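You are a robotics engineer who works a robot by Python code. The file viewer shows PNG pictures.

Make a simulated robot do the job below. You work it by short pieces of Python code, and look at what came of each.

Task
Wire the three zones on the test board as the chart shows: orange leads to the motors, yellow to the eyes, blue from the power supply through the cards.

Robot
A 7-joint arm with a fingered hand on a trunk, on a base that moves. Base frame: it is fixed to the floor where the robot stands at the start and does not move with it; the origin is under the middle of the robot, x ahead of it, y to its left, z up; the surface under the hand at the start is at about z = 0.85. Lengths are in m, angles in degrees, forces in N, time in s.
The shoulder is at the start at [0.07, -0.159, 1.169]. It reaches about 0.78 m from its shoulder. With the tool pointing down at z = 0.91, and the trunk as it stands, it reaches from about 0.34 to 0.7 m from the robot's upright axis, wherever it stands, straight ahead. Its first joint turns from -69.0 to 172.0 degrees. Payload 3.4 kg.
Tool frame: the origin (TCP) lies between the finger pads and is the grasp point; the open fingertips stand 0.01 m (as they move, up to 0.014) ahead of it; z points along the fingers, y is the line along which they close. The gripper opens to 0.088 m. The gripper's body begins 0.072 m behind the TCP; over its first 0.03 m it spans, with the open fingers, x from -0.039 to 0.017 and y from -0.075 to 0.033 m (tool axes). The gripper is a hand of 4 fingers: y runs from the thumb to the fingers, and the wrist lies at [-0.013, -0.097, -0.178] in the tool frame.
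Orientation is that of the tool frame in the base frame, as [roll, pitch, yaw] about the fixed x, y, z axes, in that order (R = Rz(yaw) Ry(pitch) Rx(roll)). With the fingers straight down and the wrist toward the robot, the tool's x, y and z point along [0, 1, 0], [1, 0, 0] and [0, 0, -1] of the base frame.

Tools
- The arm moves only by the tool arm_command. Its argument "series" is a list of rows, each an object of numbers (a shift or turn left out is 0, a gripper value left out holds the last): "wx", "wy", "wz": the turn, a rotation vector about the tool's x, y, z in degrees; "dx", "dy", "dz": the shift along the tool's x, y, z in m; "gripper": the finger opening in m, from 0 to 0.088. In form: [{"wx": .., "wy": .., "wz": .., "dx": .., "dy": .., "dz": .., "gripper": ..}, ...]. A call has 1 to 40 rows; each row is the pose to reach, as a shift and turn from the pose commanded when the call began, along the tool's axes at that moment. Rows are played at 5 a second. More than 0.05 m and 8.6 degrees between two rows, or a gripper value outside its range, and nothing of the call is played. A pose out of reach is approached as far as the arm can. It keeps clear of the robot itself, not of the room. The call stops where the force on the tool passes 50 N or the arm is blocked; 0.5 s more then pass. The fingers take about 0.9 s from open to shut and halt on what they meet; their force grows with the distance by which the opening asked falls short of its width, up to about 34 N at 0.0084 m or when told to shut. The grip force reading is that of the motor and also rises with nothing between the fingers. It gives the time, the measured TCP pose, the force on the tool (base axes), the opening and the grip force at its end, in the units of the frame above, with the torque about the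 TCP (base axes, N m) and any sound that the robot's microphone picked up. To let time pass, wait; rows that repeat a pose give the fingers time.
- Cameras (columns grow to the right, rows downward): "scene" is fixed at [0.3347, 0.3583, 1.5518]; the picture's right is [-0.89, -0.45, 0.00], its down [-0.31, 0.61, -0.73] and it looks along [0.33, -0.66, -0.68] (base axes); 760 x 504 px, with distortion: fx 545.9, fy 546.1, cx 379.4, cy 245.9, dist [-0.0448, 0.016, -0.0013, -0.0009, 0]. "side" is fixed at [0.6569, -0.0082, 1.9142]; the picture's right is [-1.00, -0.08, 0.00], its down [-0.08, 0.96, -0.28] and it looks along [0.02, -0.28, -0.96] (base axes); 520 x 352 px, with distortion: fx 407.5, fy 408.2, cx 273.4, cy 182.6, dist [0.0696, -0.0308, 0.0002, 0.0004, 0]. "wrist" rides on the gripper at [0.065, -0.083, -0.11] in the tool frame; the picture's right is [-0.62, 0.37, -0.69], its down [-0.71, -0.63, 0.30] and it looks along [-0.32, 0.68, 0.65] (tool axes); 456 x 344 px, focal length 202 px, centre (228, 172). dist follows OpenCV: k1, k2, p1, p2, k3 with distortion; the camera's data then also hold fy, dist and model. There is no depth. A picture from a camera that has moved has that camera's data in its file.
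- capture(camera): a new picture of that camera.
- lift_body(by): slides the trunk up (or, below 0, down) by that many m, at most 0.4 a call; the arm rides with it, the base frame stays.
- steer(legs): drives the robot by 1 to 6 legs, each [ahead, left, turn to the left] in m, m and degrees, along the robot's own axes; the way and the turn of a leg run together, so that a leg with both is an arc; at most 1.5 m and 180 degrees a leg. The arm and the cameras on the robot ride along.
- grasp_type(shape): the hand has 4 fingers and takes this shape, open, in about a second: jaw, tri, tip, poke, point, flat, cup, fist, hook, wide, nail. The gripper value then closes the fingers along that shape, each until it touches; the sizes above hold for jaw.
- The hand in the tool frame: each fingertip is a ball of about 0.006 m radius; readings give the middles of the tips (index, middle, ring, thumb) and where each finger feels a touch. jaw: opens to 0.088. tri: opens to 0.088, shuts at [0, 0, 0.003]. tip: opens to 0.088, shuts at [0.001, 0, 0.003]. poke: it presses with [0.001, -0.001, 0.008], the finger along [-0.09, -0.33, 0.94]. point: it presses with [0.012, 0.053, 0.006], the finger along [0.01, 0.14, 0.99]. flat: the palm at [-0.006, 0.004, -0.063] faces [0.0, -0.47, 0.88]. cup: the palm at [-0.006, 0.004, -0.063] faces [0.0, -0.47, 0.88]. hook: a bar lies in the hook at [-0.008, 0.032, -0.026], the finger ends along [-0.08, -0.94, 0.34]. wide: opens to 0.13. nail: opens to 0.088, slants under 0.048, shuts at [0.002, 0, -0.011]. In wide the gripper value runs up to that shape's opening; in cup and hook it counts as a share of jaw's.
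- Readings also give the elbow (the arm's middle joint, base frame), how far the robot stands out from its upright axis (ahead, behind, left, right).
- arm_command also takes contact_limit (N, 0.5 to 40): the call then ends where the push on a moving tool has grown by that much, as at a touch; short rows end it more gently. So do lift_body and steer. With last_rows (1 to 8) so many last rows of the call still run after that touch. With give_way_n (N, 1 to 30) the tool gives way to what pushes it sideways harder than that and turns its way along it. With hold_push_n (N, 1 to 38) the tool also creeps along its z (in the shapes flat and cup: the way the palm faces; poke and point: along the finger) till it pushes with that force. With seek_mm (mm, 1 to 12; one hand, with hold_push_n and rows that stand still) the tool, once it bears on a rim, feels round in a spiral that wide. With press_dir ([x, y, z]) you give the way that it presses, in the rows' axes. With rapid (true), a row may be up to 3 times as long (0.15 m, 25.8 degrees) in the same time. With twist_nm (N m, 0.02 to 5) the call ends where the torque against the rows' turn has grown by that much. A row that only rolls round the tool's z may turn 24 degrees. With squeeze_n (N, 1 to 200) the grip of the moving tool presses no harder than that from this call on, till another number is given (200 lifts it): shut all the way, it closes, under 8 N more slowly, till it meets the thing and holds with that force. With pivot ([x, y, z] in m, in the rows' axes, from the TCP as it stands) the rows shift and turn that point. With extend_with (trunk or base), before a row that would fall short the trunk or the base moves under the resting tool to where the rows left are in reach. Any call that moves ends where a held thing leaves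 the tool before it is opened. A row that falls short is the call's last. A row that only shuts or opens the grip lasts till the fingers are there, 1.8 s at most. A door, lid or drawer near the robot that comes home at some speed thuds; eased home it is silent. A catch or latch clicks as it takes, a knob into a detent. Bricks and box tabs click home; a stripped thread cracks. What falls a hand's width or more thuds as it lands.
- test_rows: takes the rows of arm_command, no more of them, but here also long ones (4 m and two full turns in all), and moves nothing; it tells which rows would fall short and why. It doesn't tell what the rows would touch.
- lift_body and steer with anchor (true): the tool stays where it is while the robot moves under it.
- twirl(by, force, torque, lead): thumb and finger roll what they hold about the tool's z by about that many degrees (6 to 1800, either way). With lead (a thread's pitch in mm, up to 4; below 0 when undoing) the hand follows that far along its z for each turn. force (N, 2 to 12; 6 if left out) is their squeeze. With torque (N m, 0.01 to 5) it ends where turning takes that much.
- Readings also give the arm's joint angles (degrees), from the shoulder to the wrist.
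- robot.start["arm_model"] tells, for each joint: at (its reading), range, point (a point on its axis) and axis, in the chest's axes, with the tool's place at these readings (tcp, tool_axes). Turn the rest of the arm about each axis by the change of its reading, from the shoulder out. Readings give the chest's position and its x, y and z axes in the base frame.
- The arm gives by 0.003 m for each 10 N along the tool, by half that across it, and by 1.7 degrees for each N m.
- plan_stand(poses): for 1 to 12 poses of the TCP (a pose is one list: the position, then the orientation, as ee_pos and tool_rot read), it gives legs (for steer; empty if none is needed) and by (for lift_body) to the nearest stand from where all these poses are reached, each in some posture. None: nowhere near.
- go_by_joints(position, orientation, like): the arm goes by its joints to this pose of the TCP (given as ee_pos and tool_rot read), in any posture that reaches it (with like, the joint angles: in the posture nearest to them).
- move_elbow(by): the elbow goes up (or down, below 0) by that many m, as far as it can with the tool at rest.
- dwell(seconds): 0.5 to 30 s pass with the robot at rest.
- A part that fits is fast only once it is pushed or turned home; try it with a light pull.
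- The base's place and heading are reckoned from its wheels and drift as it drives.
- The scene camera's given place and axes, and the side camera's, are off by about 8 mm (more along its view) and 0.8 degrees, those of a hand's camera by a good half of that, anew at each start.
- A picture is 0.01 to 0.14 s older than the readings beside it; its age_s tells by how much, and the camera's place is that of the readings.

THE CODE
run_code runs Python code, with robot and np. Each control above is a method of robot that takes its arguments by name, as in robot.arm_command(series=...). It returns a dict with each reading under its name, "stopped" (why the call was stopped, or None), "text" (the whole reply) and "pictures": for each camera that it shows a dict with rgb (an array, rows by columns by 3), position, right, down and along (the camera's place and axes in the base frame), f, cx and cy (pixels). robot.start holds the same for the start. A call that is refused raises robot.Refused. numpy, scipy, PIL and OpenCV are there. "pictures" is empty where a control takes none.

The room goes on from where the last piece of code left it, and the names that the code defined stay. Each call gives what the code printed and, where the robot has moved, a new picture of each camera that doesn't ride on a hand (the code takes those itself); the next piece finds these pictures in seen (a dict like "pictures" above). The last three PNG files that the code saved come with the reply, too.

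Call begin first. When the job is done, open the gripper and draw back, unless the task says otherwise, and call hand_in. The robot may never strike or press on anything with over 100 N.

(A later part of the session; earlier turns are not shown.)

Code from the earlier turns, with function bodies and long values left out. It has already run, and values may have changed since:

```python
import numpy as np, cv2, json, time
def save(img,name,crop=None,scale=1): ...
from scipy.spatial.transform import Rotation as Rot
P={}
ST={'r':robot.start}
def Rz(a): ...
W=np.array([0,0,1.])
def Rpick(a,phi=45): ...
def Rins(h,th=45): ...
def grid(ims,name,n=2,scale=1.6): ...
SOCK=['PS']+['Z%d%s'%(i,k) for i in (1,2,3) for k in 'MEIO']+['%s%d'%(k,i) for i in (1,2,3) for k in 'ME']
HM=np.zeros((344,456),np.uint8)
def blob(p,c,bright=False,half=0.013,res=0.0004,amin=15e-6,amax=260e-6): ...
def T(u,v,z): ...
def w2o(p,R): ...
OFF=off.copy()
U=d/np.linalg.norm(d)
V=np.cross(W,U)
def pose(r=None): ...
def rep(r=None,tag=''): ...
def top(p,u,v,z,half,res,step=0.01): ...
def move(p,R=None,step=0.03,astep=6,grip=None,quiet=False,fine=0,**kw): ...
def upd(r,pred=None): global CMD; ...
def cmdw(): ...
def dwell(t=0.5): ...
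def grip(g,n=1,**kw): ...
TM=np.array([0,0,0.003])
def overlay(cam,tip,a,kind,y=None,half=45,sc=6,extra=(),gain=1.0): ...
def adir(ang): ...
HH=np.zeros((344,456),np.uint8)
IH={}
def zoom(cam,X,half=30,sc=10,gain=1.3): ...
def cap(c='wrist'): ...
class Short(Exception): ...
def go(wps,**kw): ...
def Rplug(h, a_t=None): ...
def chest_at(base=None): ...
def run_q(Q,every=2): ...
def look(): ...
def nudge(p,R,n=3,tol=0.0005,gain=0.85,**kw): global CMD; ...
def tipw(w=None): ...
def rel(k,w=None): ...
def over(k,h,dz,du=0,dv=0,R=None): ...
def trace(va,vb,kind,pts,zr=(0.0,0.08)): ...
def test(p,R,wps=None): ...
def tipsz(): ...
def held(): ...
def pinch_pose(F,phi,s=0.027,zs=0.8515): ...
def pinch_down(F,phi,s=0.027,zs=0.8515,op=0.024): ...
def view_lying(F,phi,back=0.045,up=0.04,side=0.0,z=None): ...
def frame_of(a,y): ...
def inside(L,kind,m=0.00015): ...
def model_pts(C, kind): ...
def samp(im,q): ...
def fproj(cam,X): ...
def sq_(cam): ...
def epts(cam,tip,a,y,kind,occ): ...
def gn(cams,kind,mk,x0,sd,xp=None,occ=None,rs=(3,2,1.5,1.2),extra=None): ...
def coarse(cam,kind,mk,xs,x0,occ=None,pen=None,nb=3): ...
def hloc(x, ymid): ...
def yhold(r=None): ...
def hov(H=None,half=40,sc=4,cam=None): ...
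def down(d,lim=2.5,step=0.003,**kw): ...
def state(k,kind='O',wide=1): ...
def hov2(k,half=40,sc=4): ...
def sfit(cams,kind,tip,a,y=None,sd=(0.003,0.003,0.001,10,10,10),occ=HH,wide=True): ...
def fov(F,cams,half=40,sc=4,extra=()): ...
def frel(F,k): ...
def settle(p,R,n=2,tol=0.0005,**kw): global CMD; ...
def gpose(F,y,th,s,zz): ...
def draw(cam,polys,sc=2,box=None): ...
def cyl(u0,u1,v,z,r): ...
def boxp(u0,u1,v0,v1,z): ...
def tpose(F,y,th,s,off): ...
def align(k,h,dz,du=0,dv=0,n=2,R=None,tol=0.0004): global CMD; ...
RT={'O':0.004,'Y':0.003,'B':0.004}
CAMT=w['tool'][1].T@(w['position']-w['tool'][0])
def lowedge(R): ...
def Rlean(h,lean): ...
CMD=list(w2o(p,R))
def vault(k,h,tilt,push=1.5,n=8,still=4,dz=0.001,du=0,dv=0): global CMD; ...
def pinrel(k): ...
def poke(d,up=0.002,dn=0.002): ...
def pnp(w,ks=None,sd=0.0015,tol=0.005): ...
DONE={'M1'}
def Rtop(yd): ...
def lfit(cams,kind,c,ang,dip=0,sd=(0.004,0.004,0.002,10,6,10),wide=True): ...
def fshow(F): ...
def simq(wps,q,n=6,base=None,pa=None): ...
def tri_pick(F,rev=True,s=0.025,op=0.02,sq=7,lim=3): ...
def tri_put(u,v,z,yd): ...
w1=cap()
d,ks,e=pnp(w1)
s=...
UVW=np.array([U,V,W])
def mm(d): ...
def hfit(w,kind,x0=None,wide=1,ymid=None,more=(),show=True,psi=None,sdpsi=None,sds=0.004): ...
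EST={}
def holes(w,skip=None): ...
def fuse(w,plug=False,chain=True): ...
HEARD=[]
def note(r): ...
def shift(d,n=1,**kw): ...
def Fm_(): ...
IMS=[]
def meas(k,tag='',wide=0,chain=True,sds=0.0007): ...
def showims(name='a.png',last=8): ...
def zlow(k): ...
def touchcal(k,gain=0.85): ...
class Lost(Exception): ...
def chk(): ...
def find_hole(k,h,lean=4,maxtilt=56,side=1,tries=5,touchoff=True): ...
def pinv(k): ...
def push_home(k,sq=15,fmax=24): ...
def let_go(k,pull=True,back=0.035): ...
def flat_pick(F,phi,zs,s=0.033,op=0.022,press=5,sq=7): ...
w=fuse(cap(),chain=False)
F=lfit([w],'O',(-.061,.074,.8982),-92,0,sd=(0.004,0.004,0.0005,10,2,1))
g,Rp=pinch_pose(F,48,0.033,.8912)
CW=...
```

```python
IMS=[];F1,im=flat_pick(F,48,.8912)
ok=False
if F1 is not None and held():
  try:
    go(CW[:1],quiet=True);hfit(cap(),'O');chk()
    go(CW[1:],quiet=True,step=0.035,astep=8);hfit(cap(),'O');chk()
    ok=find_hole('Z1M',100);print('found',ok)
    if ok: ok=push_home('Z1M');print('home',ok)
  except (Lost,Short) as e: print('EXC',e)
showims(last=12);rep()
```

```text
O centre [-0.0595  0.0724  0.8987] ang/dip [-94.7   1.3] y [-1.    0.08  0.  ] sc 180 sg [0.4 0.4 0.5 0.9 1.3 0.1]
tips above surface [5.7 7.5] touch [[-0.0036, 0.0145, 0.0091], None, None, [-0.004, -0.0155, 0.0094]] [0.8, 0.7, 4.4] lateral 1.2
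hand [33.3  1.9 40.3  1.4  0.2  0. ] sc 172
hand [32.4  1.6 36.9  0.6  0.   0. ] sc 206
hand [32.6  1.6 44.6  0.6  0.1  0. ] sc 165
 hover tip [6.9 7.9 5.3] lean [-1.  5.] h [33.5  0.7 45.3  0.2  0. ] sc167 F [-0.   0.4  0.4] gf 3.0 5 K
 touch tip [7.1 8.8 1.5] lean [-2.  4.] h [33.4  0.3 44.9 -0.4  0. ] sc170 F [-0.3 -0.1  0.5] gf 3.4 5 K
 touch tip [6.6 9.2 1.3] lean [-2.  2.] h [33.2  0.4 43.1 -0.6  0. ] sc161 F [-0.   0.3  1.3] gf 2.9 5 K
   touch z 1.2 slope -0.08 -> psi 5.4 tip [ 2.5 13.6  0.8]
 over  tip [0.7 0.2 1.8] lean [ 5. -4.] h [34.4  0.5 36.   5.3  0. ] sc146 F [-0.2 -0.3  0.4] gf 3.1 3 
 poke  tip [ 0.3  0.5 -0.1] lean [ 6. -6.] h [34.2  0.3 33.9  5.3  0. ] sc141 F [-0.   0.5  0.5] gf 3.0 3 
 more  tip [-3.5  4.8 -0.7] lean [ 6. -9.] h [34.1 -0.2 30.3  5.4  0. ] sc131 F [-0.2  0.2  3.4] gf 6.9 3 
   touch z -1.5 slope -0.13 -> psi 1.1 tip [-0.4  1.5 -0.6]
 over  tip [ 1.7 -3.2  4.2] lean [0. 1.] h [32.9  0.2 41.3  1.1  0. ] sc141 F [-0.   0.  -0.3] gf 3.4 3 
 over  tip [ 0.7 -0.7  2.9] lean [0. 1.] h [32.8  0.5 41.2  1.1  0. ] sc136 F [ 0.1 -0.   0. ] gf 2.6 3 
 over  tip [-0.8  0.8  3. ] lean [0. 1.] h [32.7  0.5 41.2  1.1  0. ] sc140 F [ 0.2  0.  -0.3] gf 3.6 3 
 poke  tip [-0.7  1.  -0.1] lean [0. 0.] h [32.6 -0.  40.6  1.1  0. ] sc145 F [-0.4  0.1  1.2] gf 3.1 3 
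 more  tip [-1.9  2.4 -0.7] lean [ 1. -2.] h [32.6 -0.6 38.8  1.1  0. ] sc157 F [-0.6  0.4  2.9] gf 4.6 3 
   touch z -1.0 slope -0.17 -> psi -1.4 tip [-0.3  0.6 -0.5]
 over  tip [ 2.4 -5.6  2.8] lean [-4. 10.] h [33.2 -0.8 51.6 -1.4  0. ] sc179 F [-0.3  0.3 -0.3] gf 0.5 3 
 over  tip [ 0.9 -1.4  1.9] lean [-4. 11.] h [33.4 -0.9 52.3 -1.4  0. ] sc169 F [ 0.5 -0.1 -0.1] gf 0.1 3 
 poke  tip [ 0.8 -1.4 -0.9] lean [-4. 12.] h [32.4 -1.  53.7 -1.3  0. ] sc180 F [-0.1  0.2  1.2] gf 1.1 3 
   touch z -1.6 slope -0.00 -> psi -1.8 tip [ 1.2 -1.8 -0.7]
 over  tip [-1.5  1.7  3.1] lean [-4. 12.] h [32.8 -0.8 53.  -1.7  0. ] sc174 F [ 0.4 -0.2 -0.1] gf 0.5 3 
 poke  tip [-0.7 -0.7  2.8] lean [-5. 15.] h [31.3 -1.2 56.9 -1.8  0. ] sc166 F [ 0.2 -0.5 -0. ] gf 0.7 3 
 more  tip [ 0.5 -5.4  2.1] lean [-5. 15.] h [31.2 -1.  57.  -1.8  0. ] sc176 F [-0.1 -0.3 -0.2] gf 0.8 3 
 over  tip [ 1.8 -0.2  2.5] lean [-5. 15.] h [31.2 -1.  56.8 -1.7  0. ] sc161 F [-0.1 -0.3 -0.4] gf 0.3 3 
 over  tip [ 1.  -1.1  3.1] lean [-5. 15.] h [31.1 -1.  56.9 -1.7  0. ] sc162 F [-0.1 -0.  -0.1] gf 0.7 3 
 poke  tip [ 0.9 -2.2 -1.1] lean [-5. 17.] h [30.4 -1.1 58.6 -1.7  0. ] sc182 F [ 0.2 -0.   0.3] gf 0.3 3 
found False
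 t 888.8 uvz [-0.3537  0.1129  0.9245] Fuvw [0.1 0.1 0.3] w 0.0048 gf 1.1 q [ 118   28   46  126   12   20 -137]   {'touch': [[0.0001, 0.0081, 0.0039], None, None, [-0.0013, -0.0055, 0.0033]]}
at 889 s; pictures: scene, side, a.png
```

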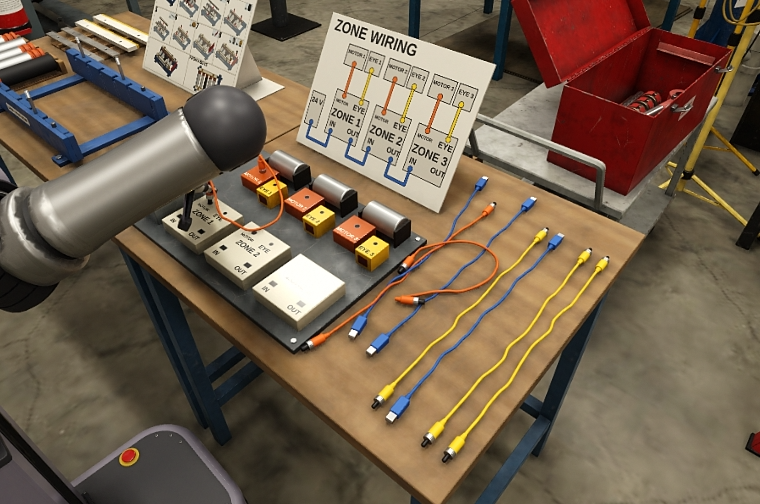

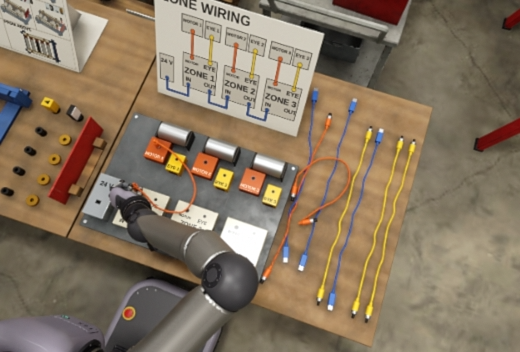

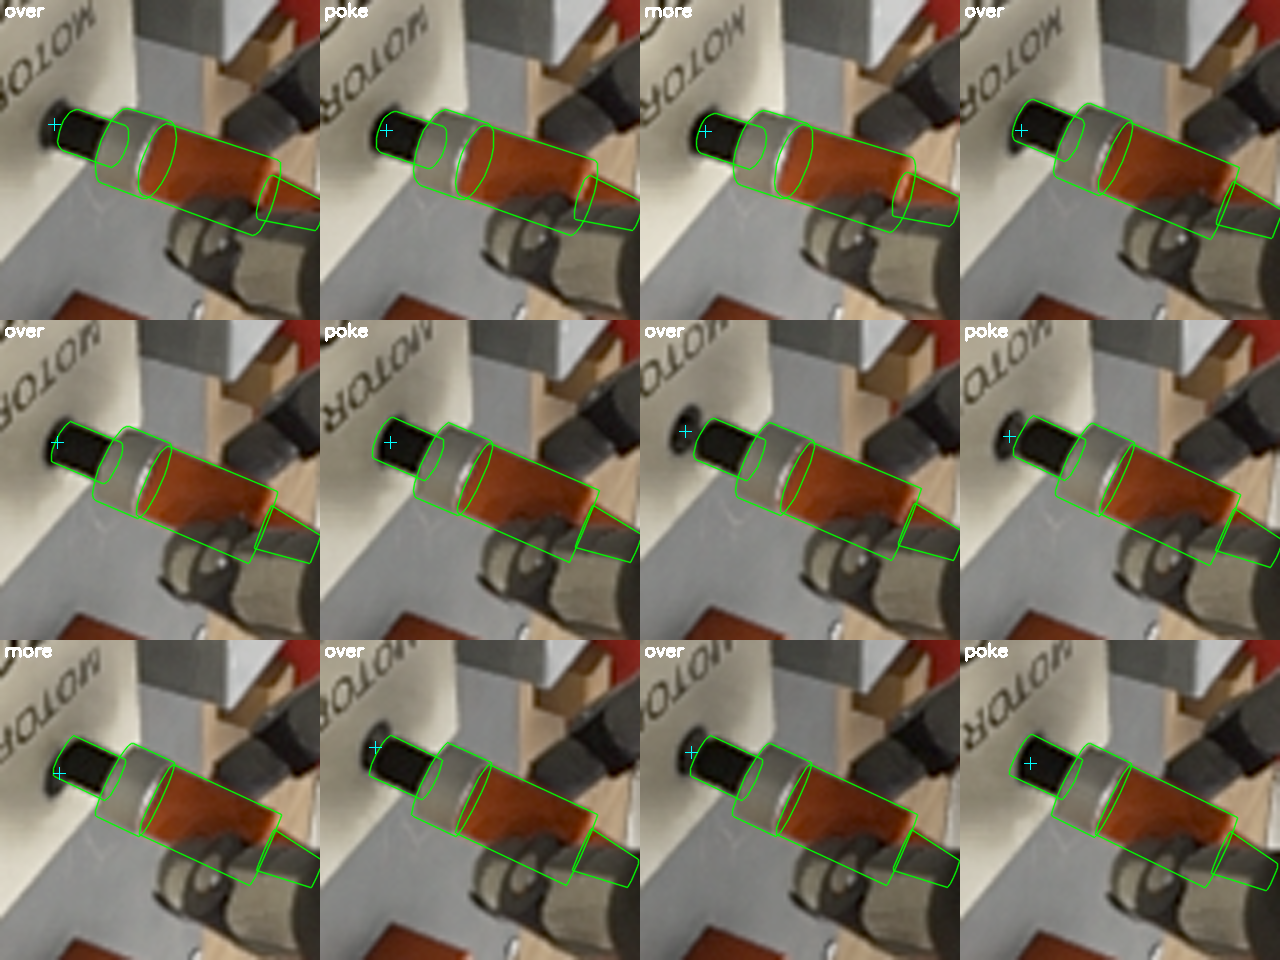

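```python
print(ST['r']['fingertips'])
IMS=[];IH['psi0']=0;IH['sdpsi']=2;k='Z1M'
r=grip(0.0,2,squeeze_n=6);rep(r);print(r['fingertips']);e=meas(k,'regrip',1,False,0.002);print(mm(pinv(k)))
if held():
    shift(-0.5*pinv(k)*[1,1,0]-0.0005*W,3);e=meas(k,'up',1,sds=0.002);print(mm(pinv(k)))
if held():
    shift(-0.9*pinv(k)*[1,1,0]-0.001*W,3);e=meas(k,'up',1,sds=0.002);print(mm(pinv(k)))
showims();rep()
```

```text
[[0.0001, 0.0118, 0.0036], [-0.0072, -0.0032, -0.0425], [-0.0211, -0.0061, -0.0477], [-0.0004, -0.0108, 0.0031]]
 t 889.4 uvz [-0.3534  0.1125  0.9249] Fuvw [ 0.4  0.6 -0.4] w 0.0049 gf 3.7 q [ 118   28   46  126   12   20 -137]   {'mean force': [-0.17, 0.03, -0.02], 'touch': [[0.0001, 0.0083, 0.0035], None, None, [-0.0012, -0.0062, 0.0033]]}
[[0.0001, 0.0118, 0.0036], [-0.0076, -0.0035, -0.0434], [-0.0213, -0.0051, -0.0498], [-0.0008, -0.0091, 0.0027]]
 regrip tip [ 0.5 -1.1  2. ] lean [-3. 15.] h [30.6 -1.5 56.7  0.4  0. ] sc173 F [-0.1 -0.1  0.2] gf 2.9 3 
[-1.1  7.2 31.4]
 up    tip [ 0.6 -5.3  2.1] lean [-3. 16.] h [30.7 -1.7 57.6  0.1  0. ] sc185 F [ 0.3 -0.2 -0.1] gf 3.2 3 
[-1.2  3.5 31.5]
 up    tip [ 0.8 -7.2  1.2] lean [-3. 15.] h [30.5 -1.7 56.6  0.6  0. ] sc201 F [-0.2 -0.4  0.3] gf 2.9 3 
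[-0.7  1.  30.5]
 t 893.5 uvz [-0.3526  0.1054  0.9235] Fuvw [-0.3 -0.4  0.2] w 0.005 gf 2.9 q [ 118   28   46  128   12   21 -137]   {'mean force': [0.29, 0.35, 0.27], 'touch': [[-0.0004, 0.0082, 0.005], None, None, [0.0, -0.006, 0.0035]]}
at 894 s; pictures: scene, side, a.png
```

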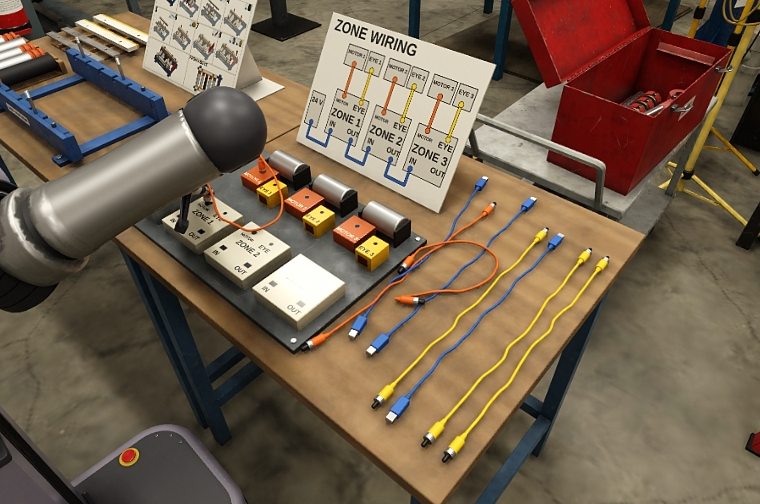

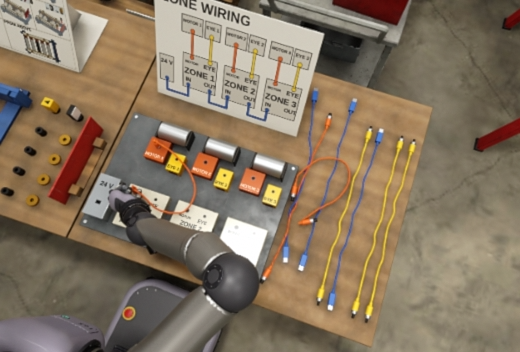

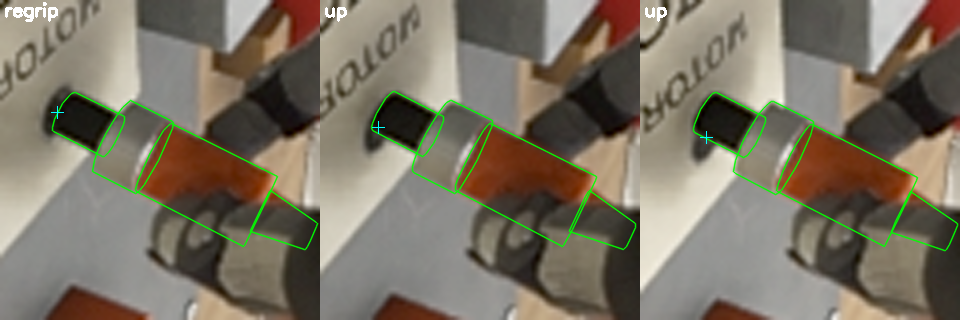

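```python
def find_hole(k,h,lean=4,maxtilt=56,side=1,tries=5,touchoff=True,z0=0.0012):
    th=IH['h'][2];R=Rlean(h,max(lean,th-maxtilt));d=R@(IH['tip']-CAMT);d[2]=0;d/=np.linalg.norm(d);sv=np.cross(d,W)*side
    o=sv*(0.0135 if IH['kind']=='B' else 0.0105) if touchoff else 0*sv
    r=go([(P[k]+o+0.008*W-R@IH['tip'],R)],quiet=True,step=0.015);chk();IH['sdpsi']=3;e=meas(k,'hover',1,False,0.003);IH['psi0']=IH['h'][3];IH['sdpsi']=0.6
    if touchoff:
        shift(o+0.004*W-e);note(dwell(0.5))
        for i in range(3):
            r=shift(-0.005*W,5,contact_limit=1.0);chk();e=meas(k,'touch',1)
            if Fm_()[2]>0.7 or zlow(k)<-0.001: break
        z0=np.clip(0.6*zlow(k)+0.4*z0,-0.001,0.0025);shift(0.0035*W);e=e+0.003*W
    IH['z0']=z0
    for t in range(tries):
        aim=d*(0,-0.0008,0.001,-0.0018,0.002,0)[t%6]+(0.0028+z0)*W
        shift(aim-e)
        for i in range(3):
            e=meas(k,'over');chk()
            if np.linalg.norm((aim-e)[:2])<0.0011 or i==2: break
            shift((aim-e)*0.85)
        r=shift(-(e[2]+0.006)*W+(aim-e)*[.7,.7,0],8,contact_limit=2.0);chk();e=meas(k,'poke')
        for j in range(3):
            if e[2]-z0>-0.0025 and np.linalg.norm(e[:2])<0.0024 and Fm_()[2]<2.4: shift(-0.0014*W-np.clip(0.4*pinv(k)*[1,1,0],-0.001,0.001)*(e[2]-z0<-0.001));e=meas(k,'more')
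            if not held(): break
        if e[2]-z0<-0.0015 and np.linalg.norm(e[:2])<0.003: return True
        chk();shift((0.0045+0.0005*Fm_()[2])*W);note(dwell(0.5));e=meas(k,'lift',1)
    return False
IMS=[]
try:
    shift(0.005*W);ok=find_hole('Z1M',100,touchoff=False,maxtilt=51,tries=3);print('found',ok)
except (Lost,Short) as e: print('EXC',e)
showims(last=8);rep()
```

```text
hover tip [-0.7 -0.5  8.4] lean [-0.  6.] h [30.7 -1.8 56.4  1.2  0. ] sc209 F [ 0.1 -0.2 -0.4] gf 2.9 5 K
 over  tip [-0.2  0.8  3.6] lean [-0.  6.] h [30.7 -1.8 56.5  1.2  0. ] sc203 F [-0.5 -0.1  0. ] gf 2.9 4 
 poke  tip [ 0.4 -0.4 -1.6] lean [0. 6.] h [30.6 -1.8 56.6  1.4  0. ] sc165 F [-0.2 -0.6 -0.2] gf 3.2 4 
found True
 t 899.2 uvz [-0.3505  0.1065  0.9216] Fuvw [ 0.4 -0.1  0.1] w 0.005 gf 3.2 q [ 110   32   48  131   -2   32 -138]   {'mean force': [0.27, 0.52, -0.23], 'touch': [[0.0001, 0.0083, 0.0044], None, None, [-0.0003, -0.0061, 0.0033]]}
at 899 s; pictures: scene, side, a.png
```

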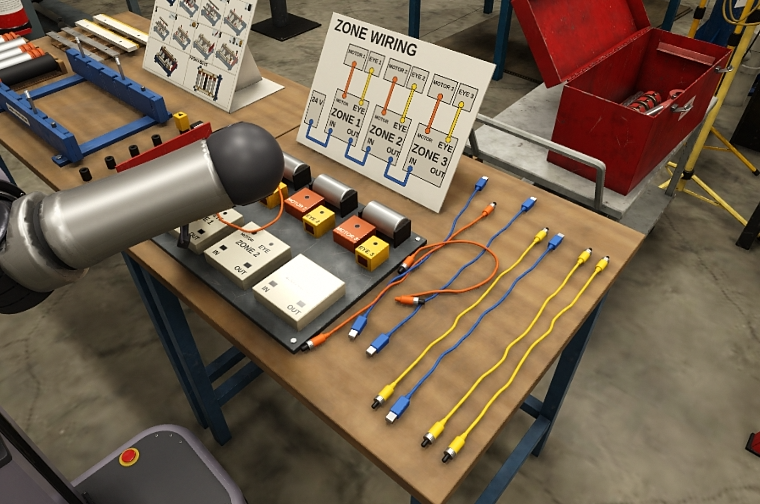

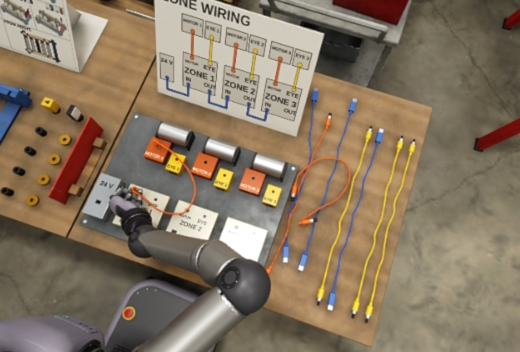

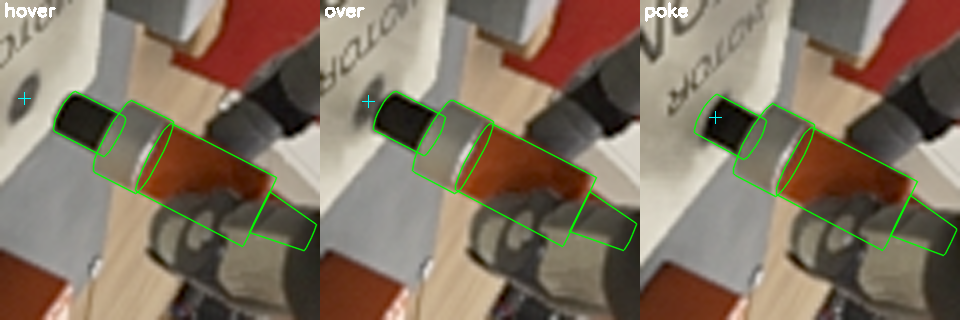

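```python
def seat(k,fmax=3.5,n=6):
    s0=IH['h'][0];IH['sdpsi']=1.5
    for i in range(n):
        shift(-0.0014*W-np.clip(0.5*pinv(k)*[1,1,0],-0.0012,0.0012),1);e=meas(k,'seat',sds=0.0015)
        if Fm_()[2]>fmax or not held() or s0-IH['h'][0]>0.003 or IH['h'][1]<-0.003: break
    return e
IMS=[];e=seat('Z1M');showims();rep()
```

```text
seat  tip [-0.   0.2 -1.4] lean [2. 3.] h [29.8 -1.6 53.5  2.6  0. ] sc168 F [-0.3 -0.6  1.9] gf 5.3 4 
 t 900.2 uvz [-0.3521  0.1049  0.9217] Fuvw [-1.6  0.2  1.3] w 0.0039 gf 5.3 q [ 110   32   48  131   -3   32 -138]   {'mean force': [0.42, 0.56, 1.91], 'touch': [[0.0003, 0.0081, 0.0042], None, None, [-0.0012, -0.0053, 0.0034]]}
at 900 s; pictures: scene, side, a.png
```

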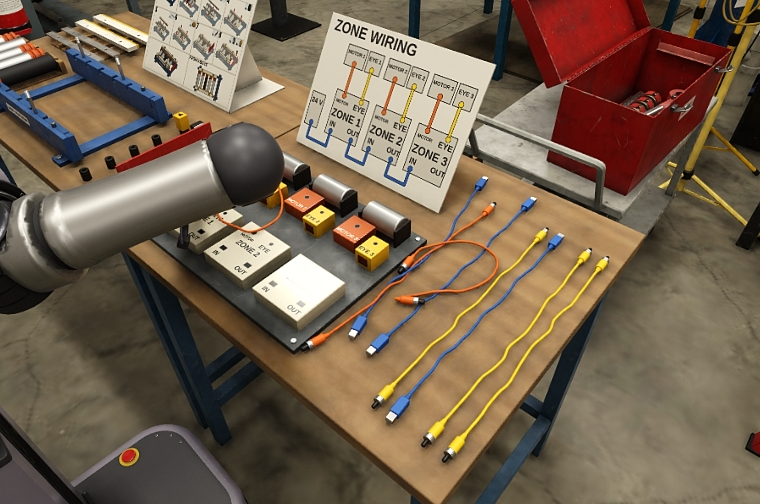

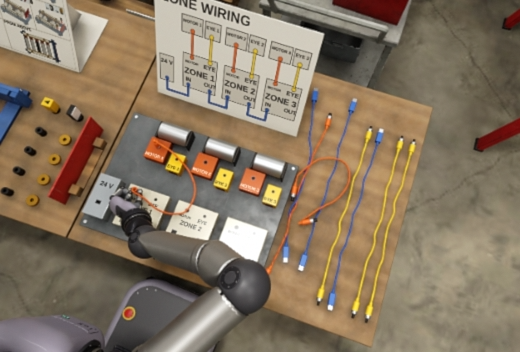

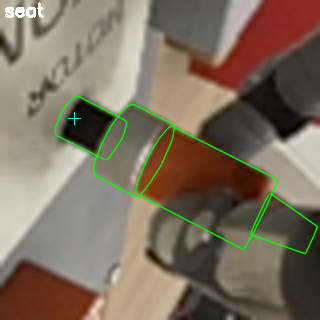

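```python
def held():
    t=ST['r'].get('touch')
    if not(t and t[3] and (t[0] or t[1])): return False
    return (t[0] or t[1])[1]-t[3][1]>0.003
IMS=[];e=seat('Z1M',4.0)
def regrasp(k,h,tilt=42,s=0.034,off=0.002,sq=14):
    kind=IH['kind'];t,a=tipw(IH['w']);f=Fm_()[2]
    note(grip(0.021,2));note(dwell(0.5));w=fuse(cap(),True)
    F=sfit([w],kind,P[k]+(t-P[k])[2]*W,-W,U if kind=='B' else None,sd=(0.0005,0.0005,0.0015,5,5,3),occ=HM);frel(F,k)
    R=Rins(adir(h),tilt);n=np.cross(R[:,1],F['a']);g=F['tip']-F['a']*s-n*off-R@TM
    CMD[:]=w2o(*w['tool']);move(g,R,step=0.004,quiet=True,contact_limit=4);EST.clear()
    for i in range(3):
        note(dwell(0.5));w=fuse(cap());F=sfit([w],kind,F['tip'],F['a'],F['y'],sd=(0.0003,0.0003,0.001,3,3,2),occ=HM,wide=False)
        g=F['tip']-F['a']*s-n*off-R@TM;e=g-w['tool'][0]
        if np.linalg.norm(e*[1,1,.5])<0.0011 or i==2: break
        shift(e*0.85)
    frel(F,k);note(grip(0.0,2,squeeze_n=sq));a=R.T@F['a'];IH.update(psi0=np.degrees(np.arcsin(a[1])),sdpsi=1.0);IH['h']=np.array([s,off,np.degrees(np.arctan2(a[0],a[2])),0,0,0]);meas(k,'regr',1,sds=0.002)
def push_home(k,sq=15,fmax=24):
    n0=len(HEARD);hard=False
    for i in range(14):
        e=tipw(IH['w'])[0]-P[k]
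        if not hard and (e[2]<-0.002 or Fm_()[2]>3.5): note(grip(0.0,1,squeeze_n=sq));hard=True
        lat=np.clip(-0.5*pinv(k)*[1,1,0],-0.0015,0.0015);shift(-(0.003 if hard else 0.0015)*W+lat,2);meas(k,'push',sds=0.002)
        if any('snap' in str(h_[1]) or 'click' in str(h_[1]) for h_ in HEARD[n0:]): DONE.add(k);return True
        if Fm_()[2]>fmax or not held() or IH['h'][0]<0.016: break
    return False
if e[2]<-0.002:
    regrasp('Z1M',100)
    if held(): print('home',push_home('Z1M'))
showims(last=12);rep()
```

```text
seat  tip [-0.1  0.3 -2.1] lean [2. 1.] h [29.3 -1.4 51.7  2.3  0. ] sc148 F [-0.7 -0.1  3.8] gf 5.8 4 
 seat  tip [-0.1  0.2 -2.2] lean [ 2. -0.] h [29.2 -1.3 50.6  2.2  0. ] sc152 F [-0.7  0.1  3.6] gf 6.6 4 
 seat  tip [-0.4  0.4 -3.8] lean [ 0. -2.] h [28.8 -1.4 49.2  0.2  0. ] sc149 F [-0.1 -0.2  5. ] gf 6.0 3 
Z1M tip [-0.   0.1 -4.9] top leans (u,v) [0. 2.] sc 228 sg [0.3 0.4 0.2 0.9 1.  0.1]
Z1M tip [-0.7 -0.6 -6.5] top leans (u,v) [-2.  4.] sc 227 sg [0.2 0.2 0.4 1.2 1.3 0.1]
 regr  tip [ 3.  -4.  -4.7] lean [-2.  4.] h [33.1  5.4 46.7 -1.1  0. ] sc102 F [ 0.1  0.7 -0.1] gf 6.4 3 
 push  tip [ 0.4 -0.7 -4.6] lean [-1. -3.] h [30.7  6.9 39.  -1.5  0. ] sc103 F [-1.2  1.5  2.7] gf 15.1 4 
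 push  tip [-0.3 -0.6 -5.7] lean [-1. -3.] h [28.7  9.4 39.5 -1.4  0. ] sc80 F [-2.1  3.6  6.7] gf 14.8 4 
 push  tip [ 0.9 -1.8 -5.3] lean [-1. -3.] h [26.4 11.8 39.2 -1.4  0. ] sc84 F [-2.   5.5  7.8] gf 15.0 4 
home False
 t 916.5 uvz [-0.3548  0.1139  0.9139] Fuvw [-1.   6.7  7.9] w 0.0067 gf 15.0 q [ 115   28   46  126    6   22 -135]   {'mean force': [0.92, -5.78, 7.77], 'touch': [None, None, None, [0.0002, -0.0071, -0.0166]]}
at 917 s; pictures: scene, side, a.png
```

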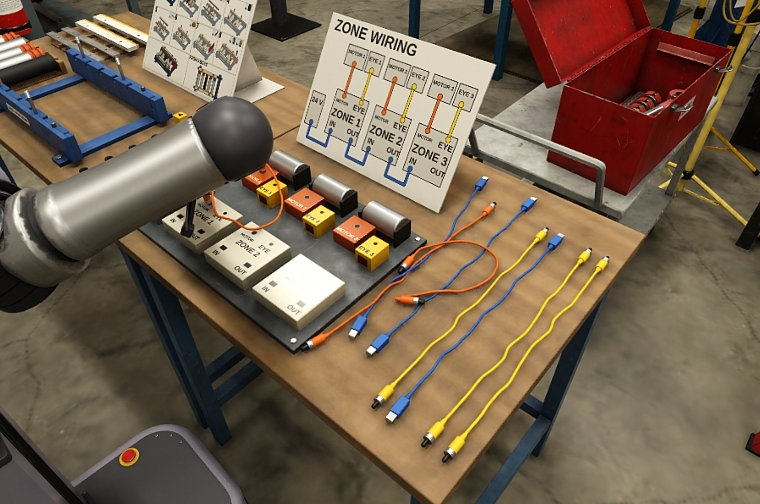

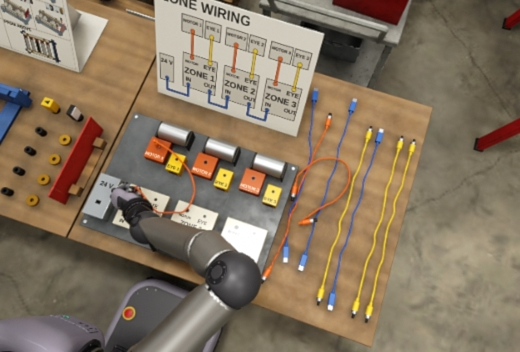

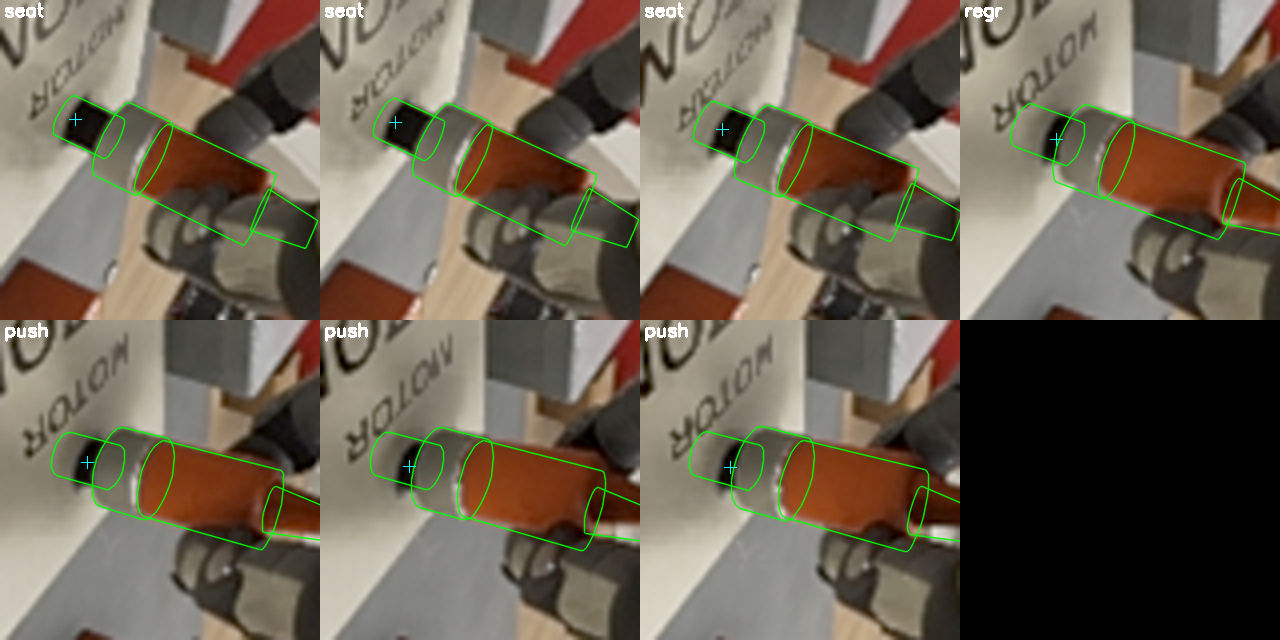

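```python
def regrasp(k,h,tilt=42,s=0.034,off=0.0012,sq=14,depth=None):
    kind=IH['kind'];t,a=tipw(IH['w']);dz=(t-P[k])[2] if depth is None else -depth
    note(grip(0.021,2));note(dwell(0.5));w=fuse(cap(),False,False)
    F=sfit([w],kind,P[k]+dz*W,-W,U if kind=='B' else None,sd=(0.0003,0.0003,0.0015,4,4,3),occ=HM);frel(F,k)
    R=Rins(adir(h),tilt);g=P[k]+((F['tip']-P[k])[2]+s)*W+adir(h)*off-R@TM
    CMD[:]=w2o(*w['tool']);move(g,R,step=0.004,quiet=True,contact_limit=4);EST.clear()
    for i in range(3):
        note(dwell(0.5));w=fuse(cap());e=g-w['tool'][0]
        if np.linalg.norm(e*[1,1,.5])<0.0011 or i==2: break
        shift(e*0.85)
    print('   regrasp err',mm(e));note(grip(0.0,2,squeeze_n=sq));IH.update(psi0=0,sdpsi=1.0);IH['h']=np.array([s,off,tilt,0,0,0]);meas(k,'regr',1,sds=0.002)
def push_home(k,sq=15,fmax=24):
    n0=len(HEARD);note(grip(0.0,1,squeeze_n=sq));hd=pose()[1][:,2]*[1,1,0];hd/=np.linalg.norm(hd)
    for i in range(12):
        f=UVW.T@Fm_()*[1,1,0];lat=np.clip(f*0.0003,-0.001,0.001)-hd*np.clip(0.4*(IH['h'][1]-0.0012),-0.001,0.001)
        shift(-0.003*W+lat,2);meas(k,'push',sds=0.002)
        if any('snap' in str(h_[1]) or 'click' in str(h_[1]) for h_ in HEARD[n0:]): DONE.add(k);return True
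        if Fm_()[2]>fmax or not held() or IH['h'][0]<0.016 or abs(IH['h'][1]-0.001)>0.005: break
    return False
IMS=[];regrasp('Z1M',100,depth=0.006)
ok=held() and push_home('Z1M');print('home',ok)
showims(last=12)
if ok: save(let_go('Z1M'),'b.png',scale=1.5)
rep()
```

```text
Z1M tip [-0.1 -0.  -4.6] top leans (u,v) [-8.3 -4.3] sc 163 sg [0.2 0.2 0.5 1.7 1.8 0.1]
   regrasp err [-0.3 -0.1  0.5]
 regr  tip [ 1.1 -1.5 -3.3] lean [-0.  3.] h [32.8  1.1 44.7  0.2 -0. ] sc134 F [-0.7 -0.1 -0. ] gf 14.1 3 
 push  tip [ 0.6 -0.8 -4.1] lean [-0. -0.] h [32.2  1.3 41.4 -0.  -0. ] sc125 F [-2.  -0.3  5. ] gf 14.7 3 
 push  tip [-0.1  0.3 -4.7] lean [-0. -2.] h [31.   1.4 39.5 -0.3 -0. ] sc116 F [-1.9 -0.4  7.8] gf 14.5 4 
 push  tip [-0.7  0.7 -5.4] lean [ 0. -3.] h [30.6  1.3 38.6 -0.4 -0. ] sc108 F [-2.  -0.2  9.8] gf 14.9 4 
 push  tip [-2.2  2.4 -6.5] lean [ 0. -5.] h [29.8 -0.  36.7 -0.5 -0. ] sc107 F [ 0.1 -0.8 13.9] gf 14.2 4 
 push  tip [-1.9  2.6 -8.2] lean [ 1. -5.] h [29.5  0.1 37.4 -0.1 -0. ] sc74 F [ 1.2 -1.8 15.9] gf 15.4 4 
 push  tip [-1.3  1.7 -9.2] lean [ 0. -4.] h [27.4  0.1 38.4 -0.2 -0. ] sc74 F [ 0.6 -1.4 17.1] gf 14.8 4 
 push  tip [-1.   0.7 -9.2] lean [ 0. -2.] h [24.7  0.2 40.2 -0.2 -0. ] sc76 F [ 0.2 -1.1 18. ] gf 14.8 4 
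 push  tip [-1.   0.9 -9. ] lean [ 0. -3.] h [22.3  0.3 39.5 -0.1 -0. ] sc73 F [ 0.7 -1.8 18. ] gf 14.7 4 
 push  tip [-1.6  1.3 -9.1] lean [ 1. -3.] h [20.  -0.2 39.3  0.1 -0. ] sc53 F [ 0.7 -1.4 18.2] gf 14.6 4 
 push  tip [ -1.9   1.8 -13.3] lean [ 1. -5.] h [21.2  0.6 37.5  0.2 -0. ] sc30 F [ 0.2 -1.  18.1] gf 15.0 4 
 push  tip [ -1.9   0.5 -14.6] lean [ 0. -2.] h [21.9  0.7 40.6 -0.2 -0. ] sc43 F [-0.6  0.4 24.9] gf 14.6 4 
home False
 t 940.2 uvz [-0.3583  0.105   0.8991] Fuvw [-1.3 -0.1 25.7] w 0.007 gf 14.6 q [ 111   28   46  126    2   24 -134]   {'mean force': [0.47, -0.47, 24.94], 'touch': [[0.0024, 0.0059, 0.0053], None, None, [-0.0071, -0.0076, -0.001]]}
at 940 s; pictures: scene, side, a.png
```

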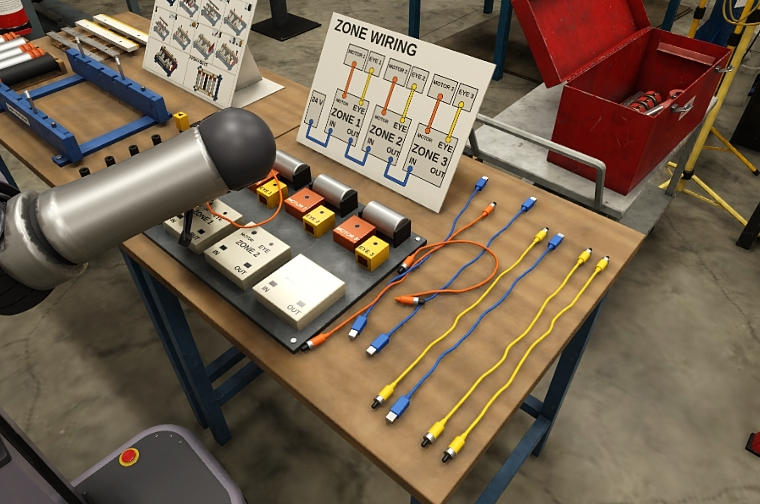

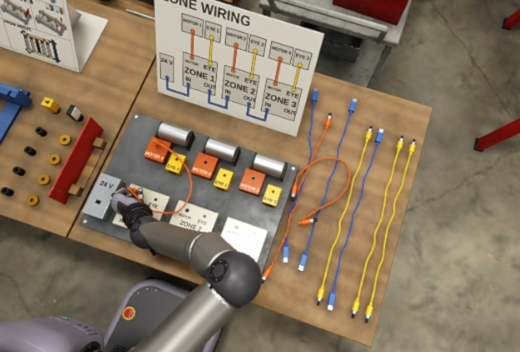

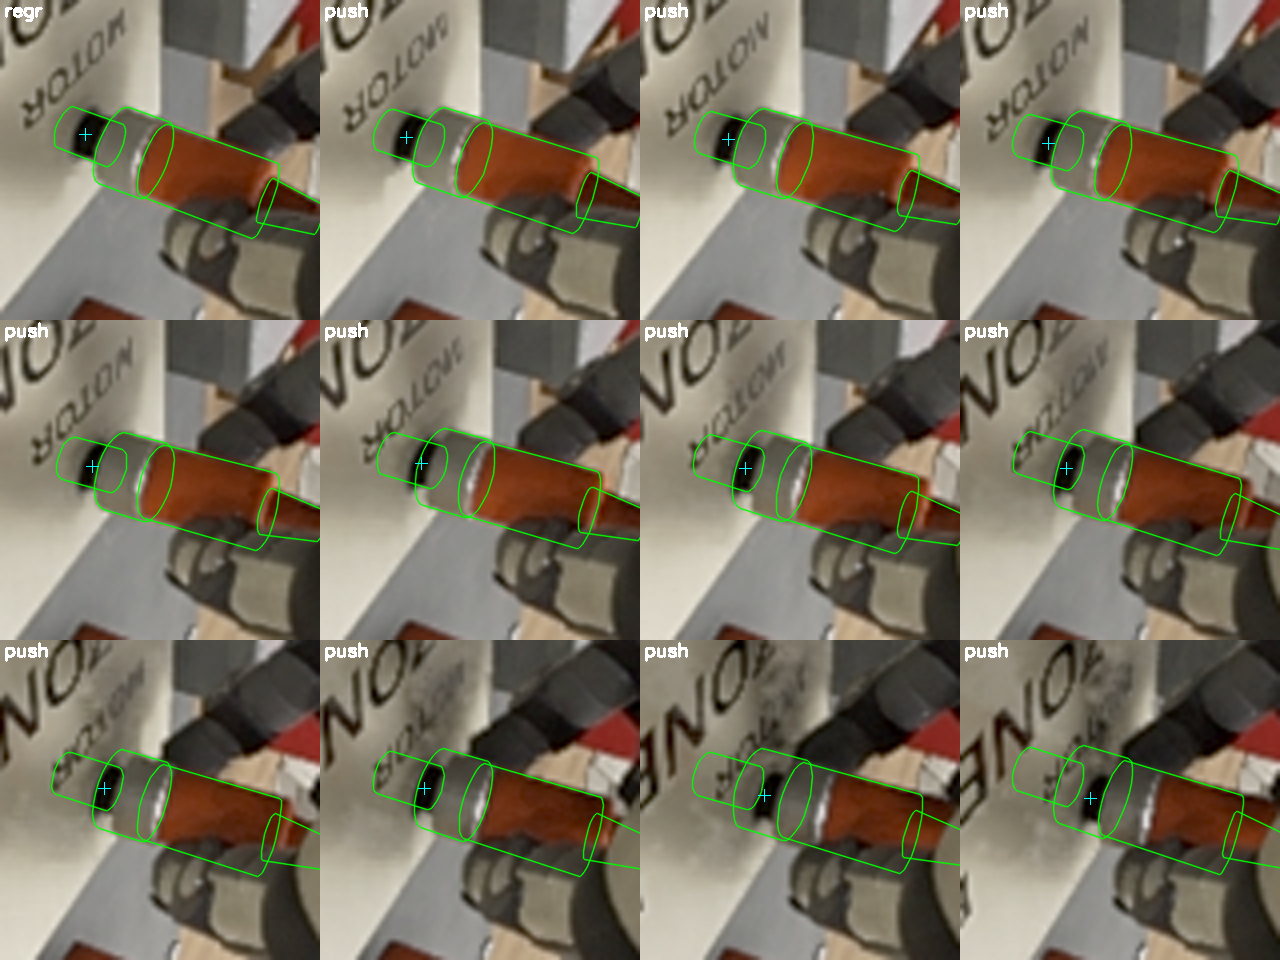

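```python
CLIP={'z':None}
def epts(cam,tip,a,y,kind,occ):
    Fm=frame_of(a,y);L,Tn,wt,I,cl=model_pts(Fm@(cam['position']-tip),kind)
    q=fproj(cam,tip+L@Fm);t=fproj(cam,tip+(L+Tn*0.0005)@Fm)-q;ln=np.linalg.norm(t,axis=1);t/=ln[:,None]+1e-9;wt=wt*ln/ln.max()
    if occ is not None and cam['cam']=='wrist': wt=wt*(samp(occ,q[None])[0,:,0]==0)
    if CLIP['z'] is not None:
        wt=wt*((tip+L@Fm)[:,2]>CLIP['z']+0.001)*(L[:,0]>0.002);k=(tip+I@Fm)[:,2]>CLIP['z']+0.001;I,cl=I[k],cl[k]
    k=wt>0.05;return L[k],q[k],t[k],wt[k],I,cl
def push_home(k,sq=26,fmax=33):
    n0=len(HEARD);note(grip(0.0,1,squeeze_n=sq));hd=pose()[1][:,2]*[1,1,0];hd/=np.linalg.norm(hd);CLIP['z']=P[k][2]
    try:
      for i in range(12):
        f=UVW.T@Fm_()*[1,1,0];lat=np.clip(f*0.0003,-0.001,0.001)-hd*np.clip(0.4*(IH['h'][1]-0.001),-0.001,0.001)
        shift(-0.003*W+lat,2);meas(k,'push',1,sds=0.003)
        if any('snap' in str(h_[1]) or 'click' in str(h_[1]) for h_ in HEARD[n0:]): DONE.add(k);return True
        if Fm_()[2]>fmax or not held() or pinv(k)[2]<0.0115 or abs(IH['h'][1]-0.001)>0.005: break
      return False
    finally: CLIP['z']=None
def let_go(k,pull=True,back=0.035):
    f=Fm_()[2];shift(W*min(f*0.0004,0.007),2);note(grip(0.02,1));note(dwell(0.5))
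    if pull:
        note(grip(0.0,2,squeeze_n=4));r=shift(0.005*W,5,contact_limit=2.0);note(dwell(0.5));print('   pull',np.round(Fm_(),1));note(grip(0.022,2))
    p,R=pose();shift(-back*R[:,2],4);note(dwell(0.5));w=fuse(cap(),chain=False);CLIP['z']=P[k][2]
    F=sfit([w],IH['kind'],P[k]-0.009*W,-W,U,sd=(0.0004,0.0004,0.002,1,1,3),occ=HM);CLIP['z']=None;frel(F,k);return fov(F,[w])
IMS=[];shift(0.007*W,3);CLIP['z']=P['Z1M'][2];regrasp('Z1M',100,depth=0.006,sq=20);CLIP['z']=None
ok=held() and push_home('Z1M');print('home',ok)
showims(last=8)
if ok: save(let_go('Z1M'),'b.png',scale=1.5)
rep()
```

```text
Z1M tip [-0.  -0.  -5.6] top leans (u,v) [-2.2  0.1] sc 115 sg [0.3 0.3 0.6 2.2 2.3 0.1]
   regrasp err [-0.5 -0.5  1.6]
 regr  tip [ 0.9 -1.2 -5.3] lean [-1.  4.] h [32.6  0.6 45.7 -0.  -0. ] sc112 F [-0.1 -2.2 -0.2] gf 19.5 4 K
 push  tip [-0.  -0.3 -5.7] lean [-1.  3.] h [32.2  0.1 44.6 -0.1 -0. ] sc103 F [ 0.1 -1.2  2.1] gf 25.7 3 
 push  tip [-0.4  0.5 -5.7] lean [-1.  1.] h [31.4 -0.5 43.4 -0.3 -0. ] sc105 F [ 0.3 -1.5  8.9] gf 25.9 4 
 push  tip [-0.1 -0.1 -5. ] lean [-0.  1.] h [29.8  0.2 42.7 -0.2 -0. ] sc109 F [-0.6 -1.8 13.7] gf 26.2 4 
 push  tip [-1.1  1.  -5.6] lean [-0. -1.] h [28.5 -1.1 40.8 -0.3 -0. ] sc96 F [ 0.9 -3.5 15.8] gf 25.7 4 
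 push  tip [-0.7  0.7 -5.3] lean [ 0. -2.] h [26.9 -1.5 40.6 -0.3 -0. ] sc103 F [ 1.5 -3.4 18.2] gf 25.6 4 
 push  tip [-0.9  1.4 -8.9] lean [ 1. -5.] h [27.4 -3.6 37.5  0.  -0. ] sc42 F [ 1.9 -7.2 17.3] gf 26.1 4 
 push  tip [ -0.4  -0.7 -13.6] lean [ 0. -1.] h [30.6 -3.9 41.6  0.  -0. ] sc41 F [ 4.2 -9.2 22.7] gf 26.4 4 
 push  tip [ -0.9   0.5 -16.9] lean [ 1. -3.] h [32.3 -5.  39.8  0.  -0. ] sc41 F [ 3.3 -9.2 23.3] gf 26.0 4 
home False
 t 960.2 uvz [-0.3544  0.1001  0.9078] Fuvw [ 2.7 -8.5 22.4] w 0.0037 gf 26.0 q [ 113   28   46  127    2   24 -132]   {'mean force': [-1.55, 9.64, 23.3], 'touch': [[-0.0018, 0.0052, 0.0072], None, None, [-0.0086, -0.0049, 0.0012]]}
at 960 s; pictures: scene, side, a.png
```

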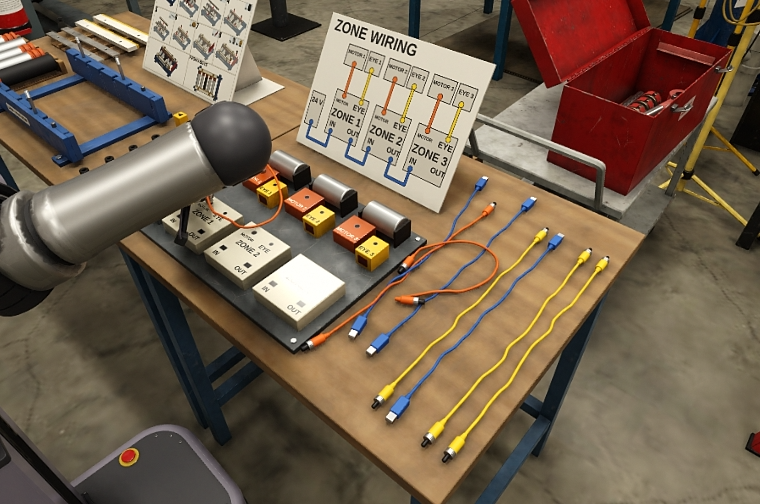

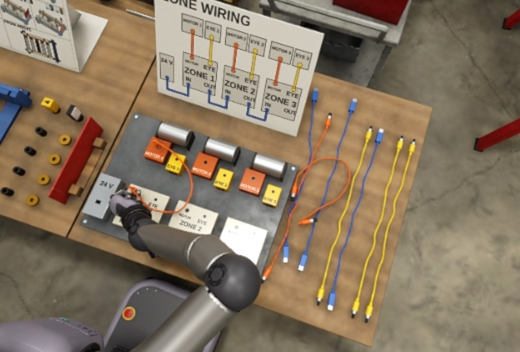

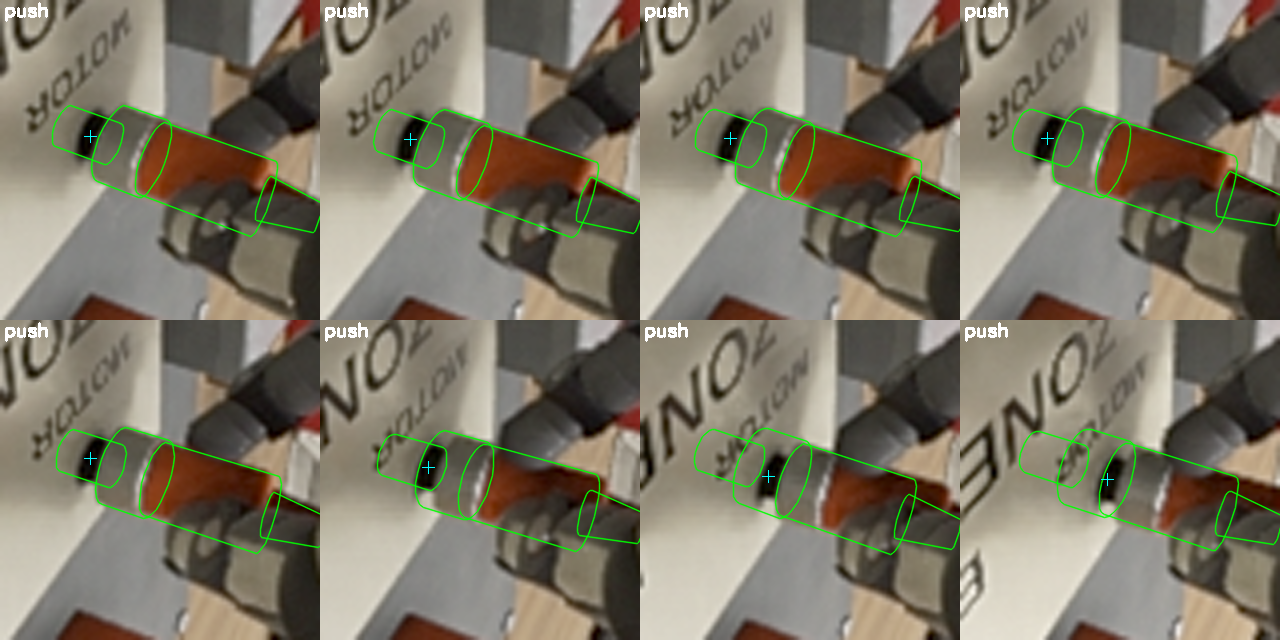

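```python
def release(k,back=0.035):
    f=Fm_()[2];note(grip(0.021,2));p,R=pose();shift(0.004*W,1);shift(-back*R[:,2]+0.01*W,4);note(dwell(0.5))
def standing(k,kind,d0=0.006,sdl=3):
    w=fuse(cap(),chain=False);CLIP['z']=P[k][2]
    try: F=sfit([w],kind,P[k]-d0*W,-W,U,sd=(0.0003,0.0003,0.0025,sdl,sdl,3),occ=HM)
    finally: CLIP['z']=None
    frel(F,k);return F,w
def top_push(k,kind,yd,depth=0.005,sq=20,fmax=32,s=0.034):
    R=Rtop(yd);g=P[k]+(s-depth+0.003)*W+0.001*R[:,1]*(kind!='B');n0=len(HEARD)
    if ST['r']['shape']!='tri': upd(robot.grasp_type(shape='tri'))
    go([(g+0.035*W,R)],quiet=True,grip=0.024);note(dwell(0.5));w=fuse(cap(),chain=False);shift((g-w['tool'][0])*[1,1,0]*0.9-0.012*W,2)
    r=shift(-(EST['p']-g)[2]*W,6,contact_limit=3)
    for i in range(3):
        note(dwell(0.5));w=fuse(cap());e=g-w['tool'][0]
        if np.linalg.norm(e*[1,1,.4])<0.001 or i==2 or r['stopped']: break
        shift(e*0.85)
    print('  at plug',mm(e),r['stopped'],ST['r'].get('touch'),np.round(Fm_(),1));ims=[zoom(w,P[k]+0.02*W,40,4)]
    if r['stopped']: return False,ims
    note(grip(0.0,2,squeeze_n=sq));ok=False
    for i in range(12):
        note(dwell(0.5));f=Fm_();z=pose()[0][2]-P[k][2];print('  push z %.1f'%(z*1e3),np.round(f,1),ST['r']['gripper_force'],[None if t is None else round(t[1]*1e3) for t in ST['r'].get('touch',[])])
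        if any('snap' in str(h_[1]) or 'click' in str(h_[1]) for h_ in HEARD[n0:]): DONE.add(k);ok=True;break
        if f[2]>fmax or z<0.0135 or not held(): break
        shift(np.clip(UVW.T@f*[1,1,0]*0.0003,-0.001,0.001)-0.0028*W,2)
    ims.append(zoom(cap(),P[k]+0.02*W,40,4));return ok,ims
release('Z1M');F,w=standing('Z1M','O');im=fov(F,[w])
go([(P['Z1M']+0.10*W-0.02*V,Rins(adir(60),15))],quiet=True)
ok,ims=top_push('Z1M','O',90);print('home',ok);grid([im]+ims,'a.png',3,1.3);rep()
```

```text
Z1M tip [-0.  -0.  -5.7] top leans (u,v) [-1.6  0.9] sc 134 sg [0.3 0.3 0.6 1.7 2.  0.1]
  at plug [-0.5  0.2  0.5] None None [-0.2 -0.2 -0.3]
zoom origin 168 176 scale 4
  push z 32.5 [ 0.7 -0.4  0.1] 14.0 [6, 2, None, -7]
  push z 30.6 [ 1.8 -2.2  2.6] 20.5 [7, None, None, -3]
  push z 30.3 [ 2.3 -3.9  7.4] 19.6 [7, None, None, -3]
  push z 30.4 [ 1.3 -1.1 10.7] 20.1 [7, None, None, -4]
  push z 29.1 [ 0.1 -1.  15.8] 19.9 [8, None, None, -2]
  push z 27.8 [ 0.5 -1.6 18.5] 19.7 [8, None, None, -2]
  push z 24.7 [-0.3 -1.  19.8] 19.4 [7, None, None, -2]
  push z 22.3 [ 0.4 -2.3 20.8] 19.8 [7, None, None, -2]
  push z 20.4 [ 0.7 -2.1 20.8] 20.0 [7, None, None, -2]
  push z 16.7 [ 1.1 -3.1 20.9] 19.9 [7, None, None, -1]
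   HEARD snap
  push z 12.8 [-1.1 -2.6 14.7] 20.1 [7, None, None, -2]
zoom origin 187 164 scale 4
home True
 t 992.1 uvz [-0.352   0.1039  0.904 ] Fuvw [-1.  -1.7 14.8] w 0.0028 gf 20.1 q [127   1  46 119  64  51 -55]   {'mean force': [1.57, 2.38, 14.7], 'touch': [[0.0104, 0.007, 0.0035], None, None, [-0.0026, -0.0022, 0.0003]]}
at 992 s; pictures: scene, side, a.png
```

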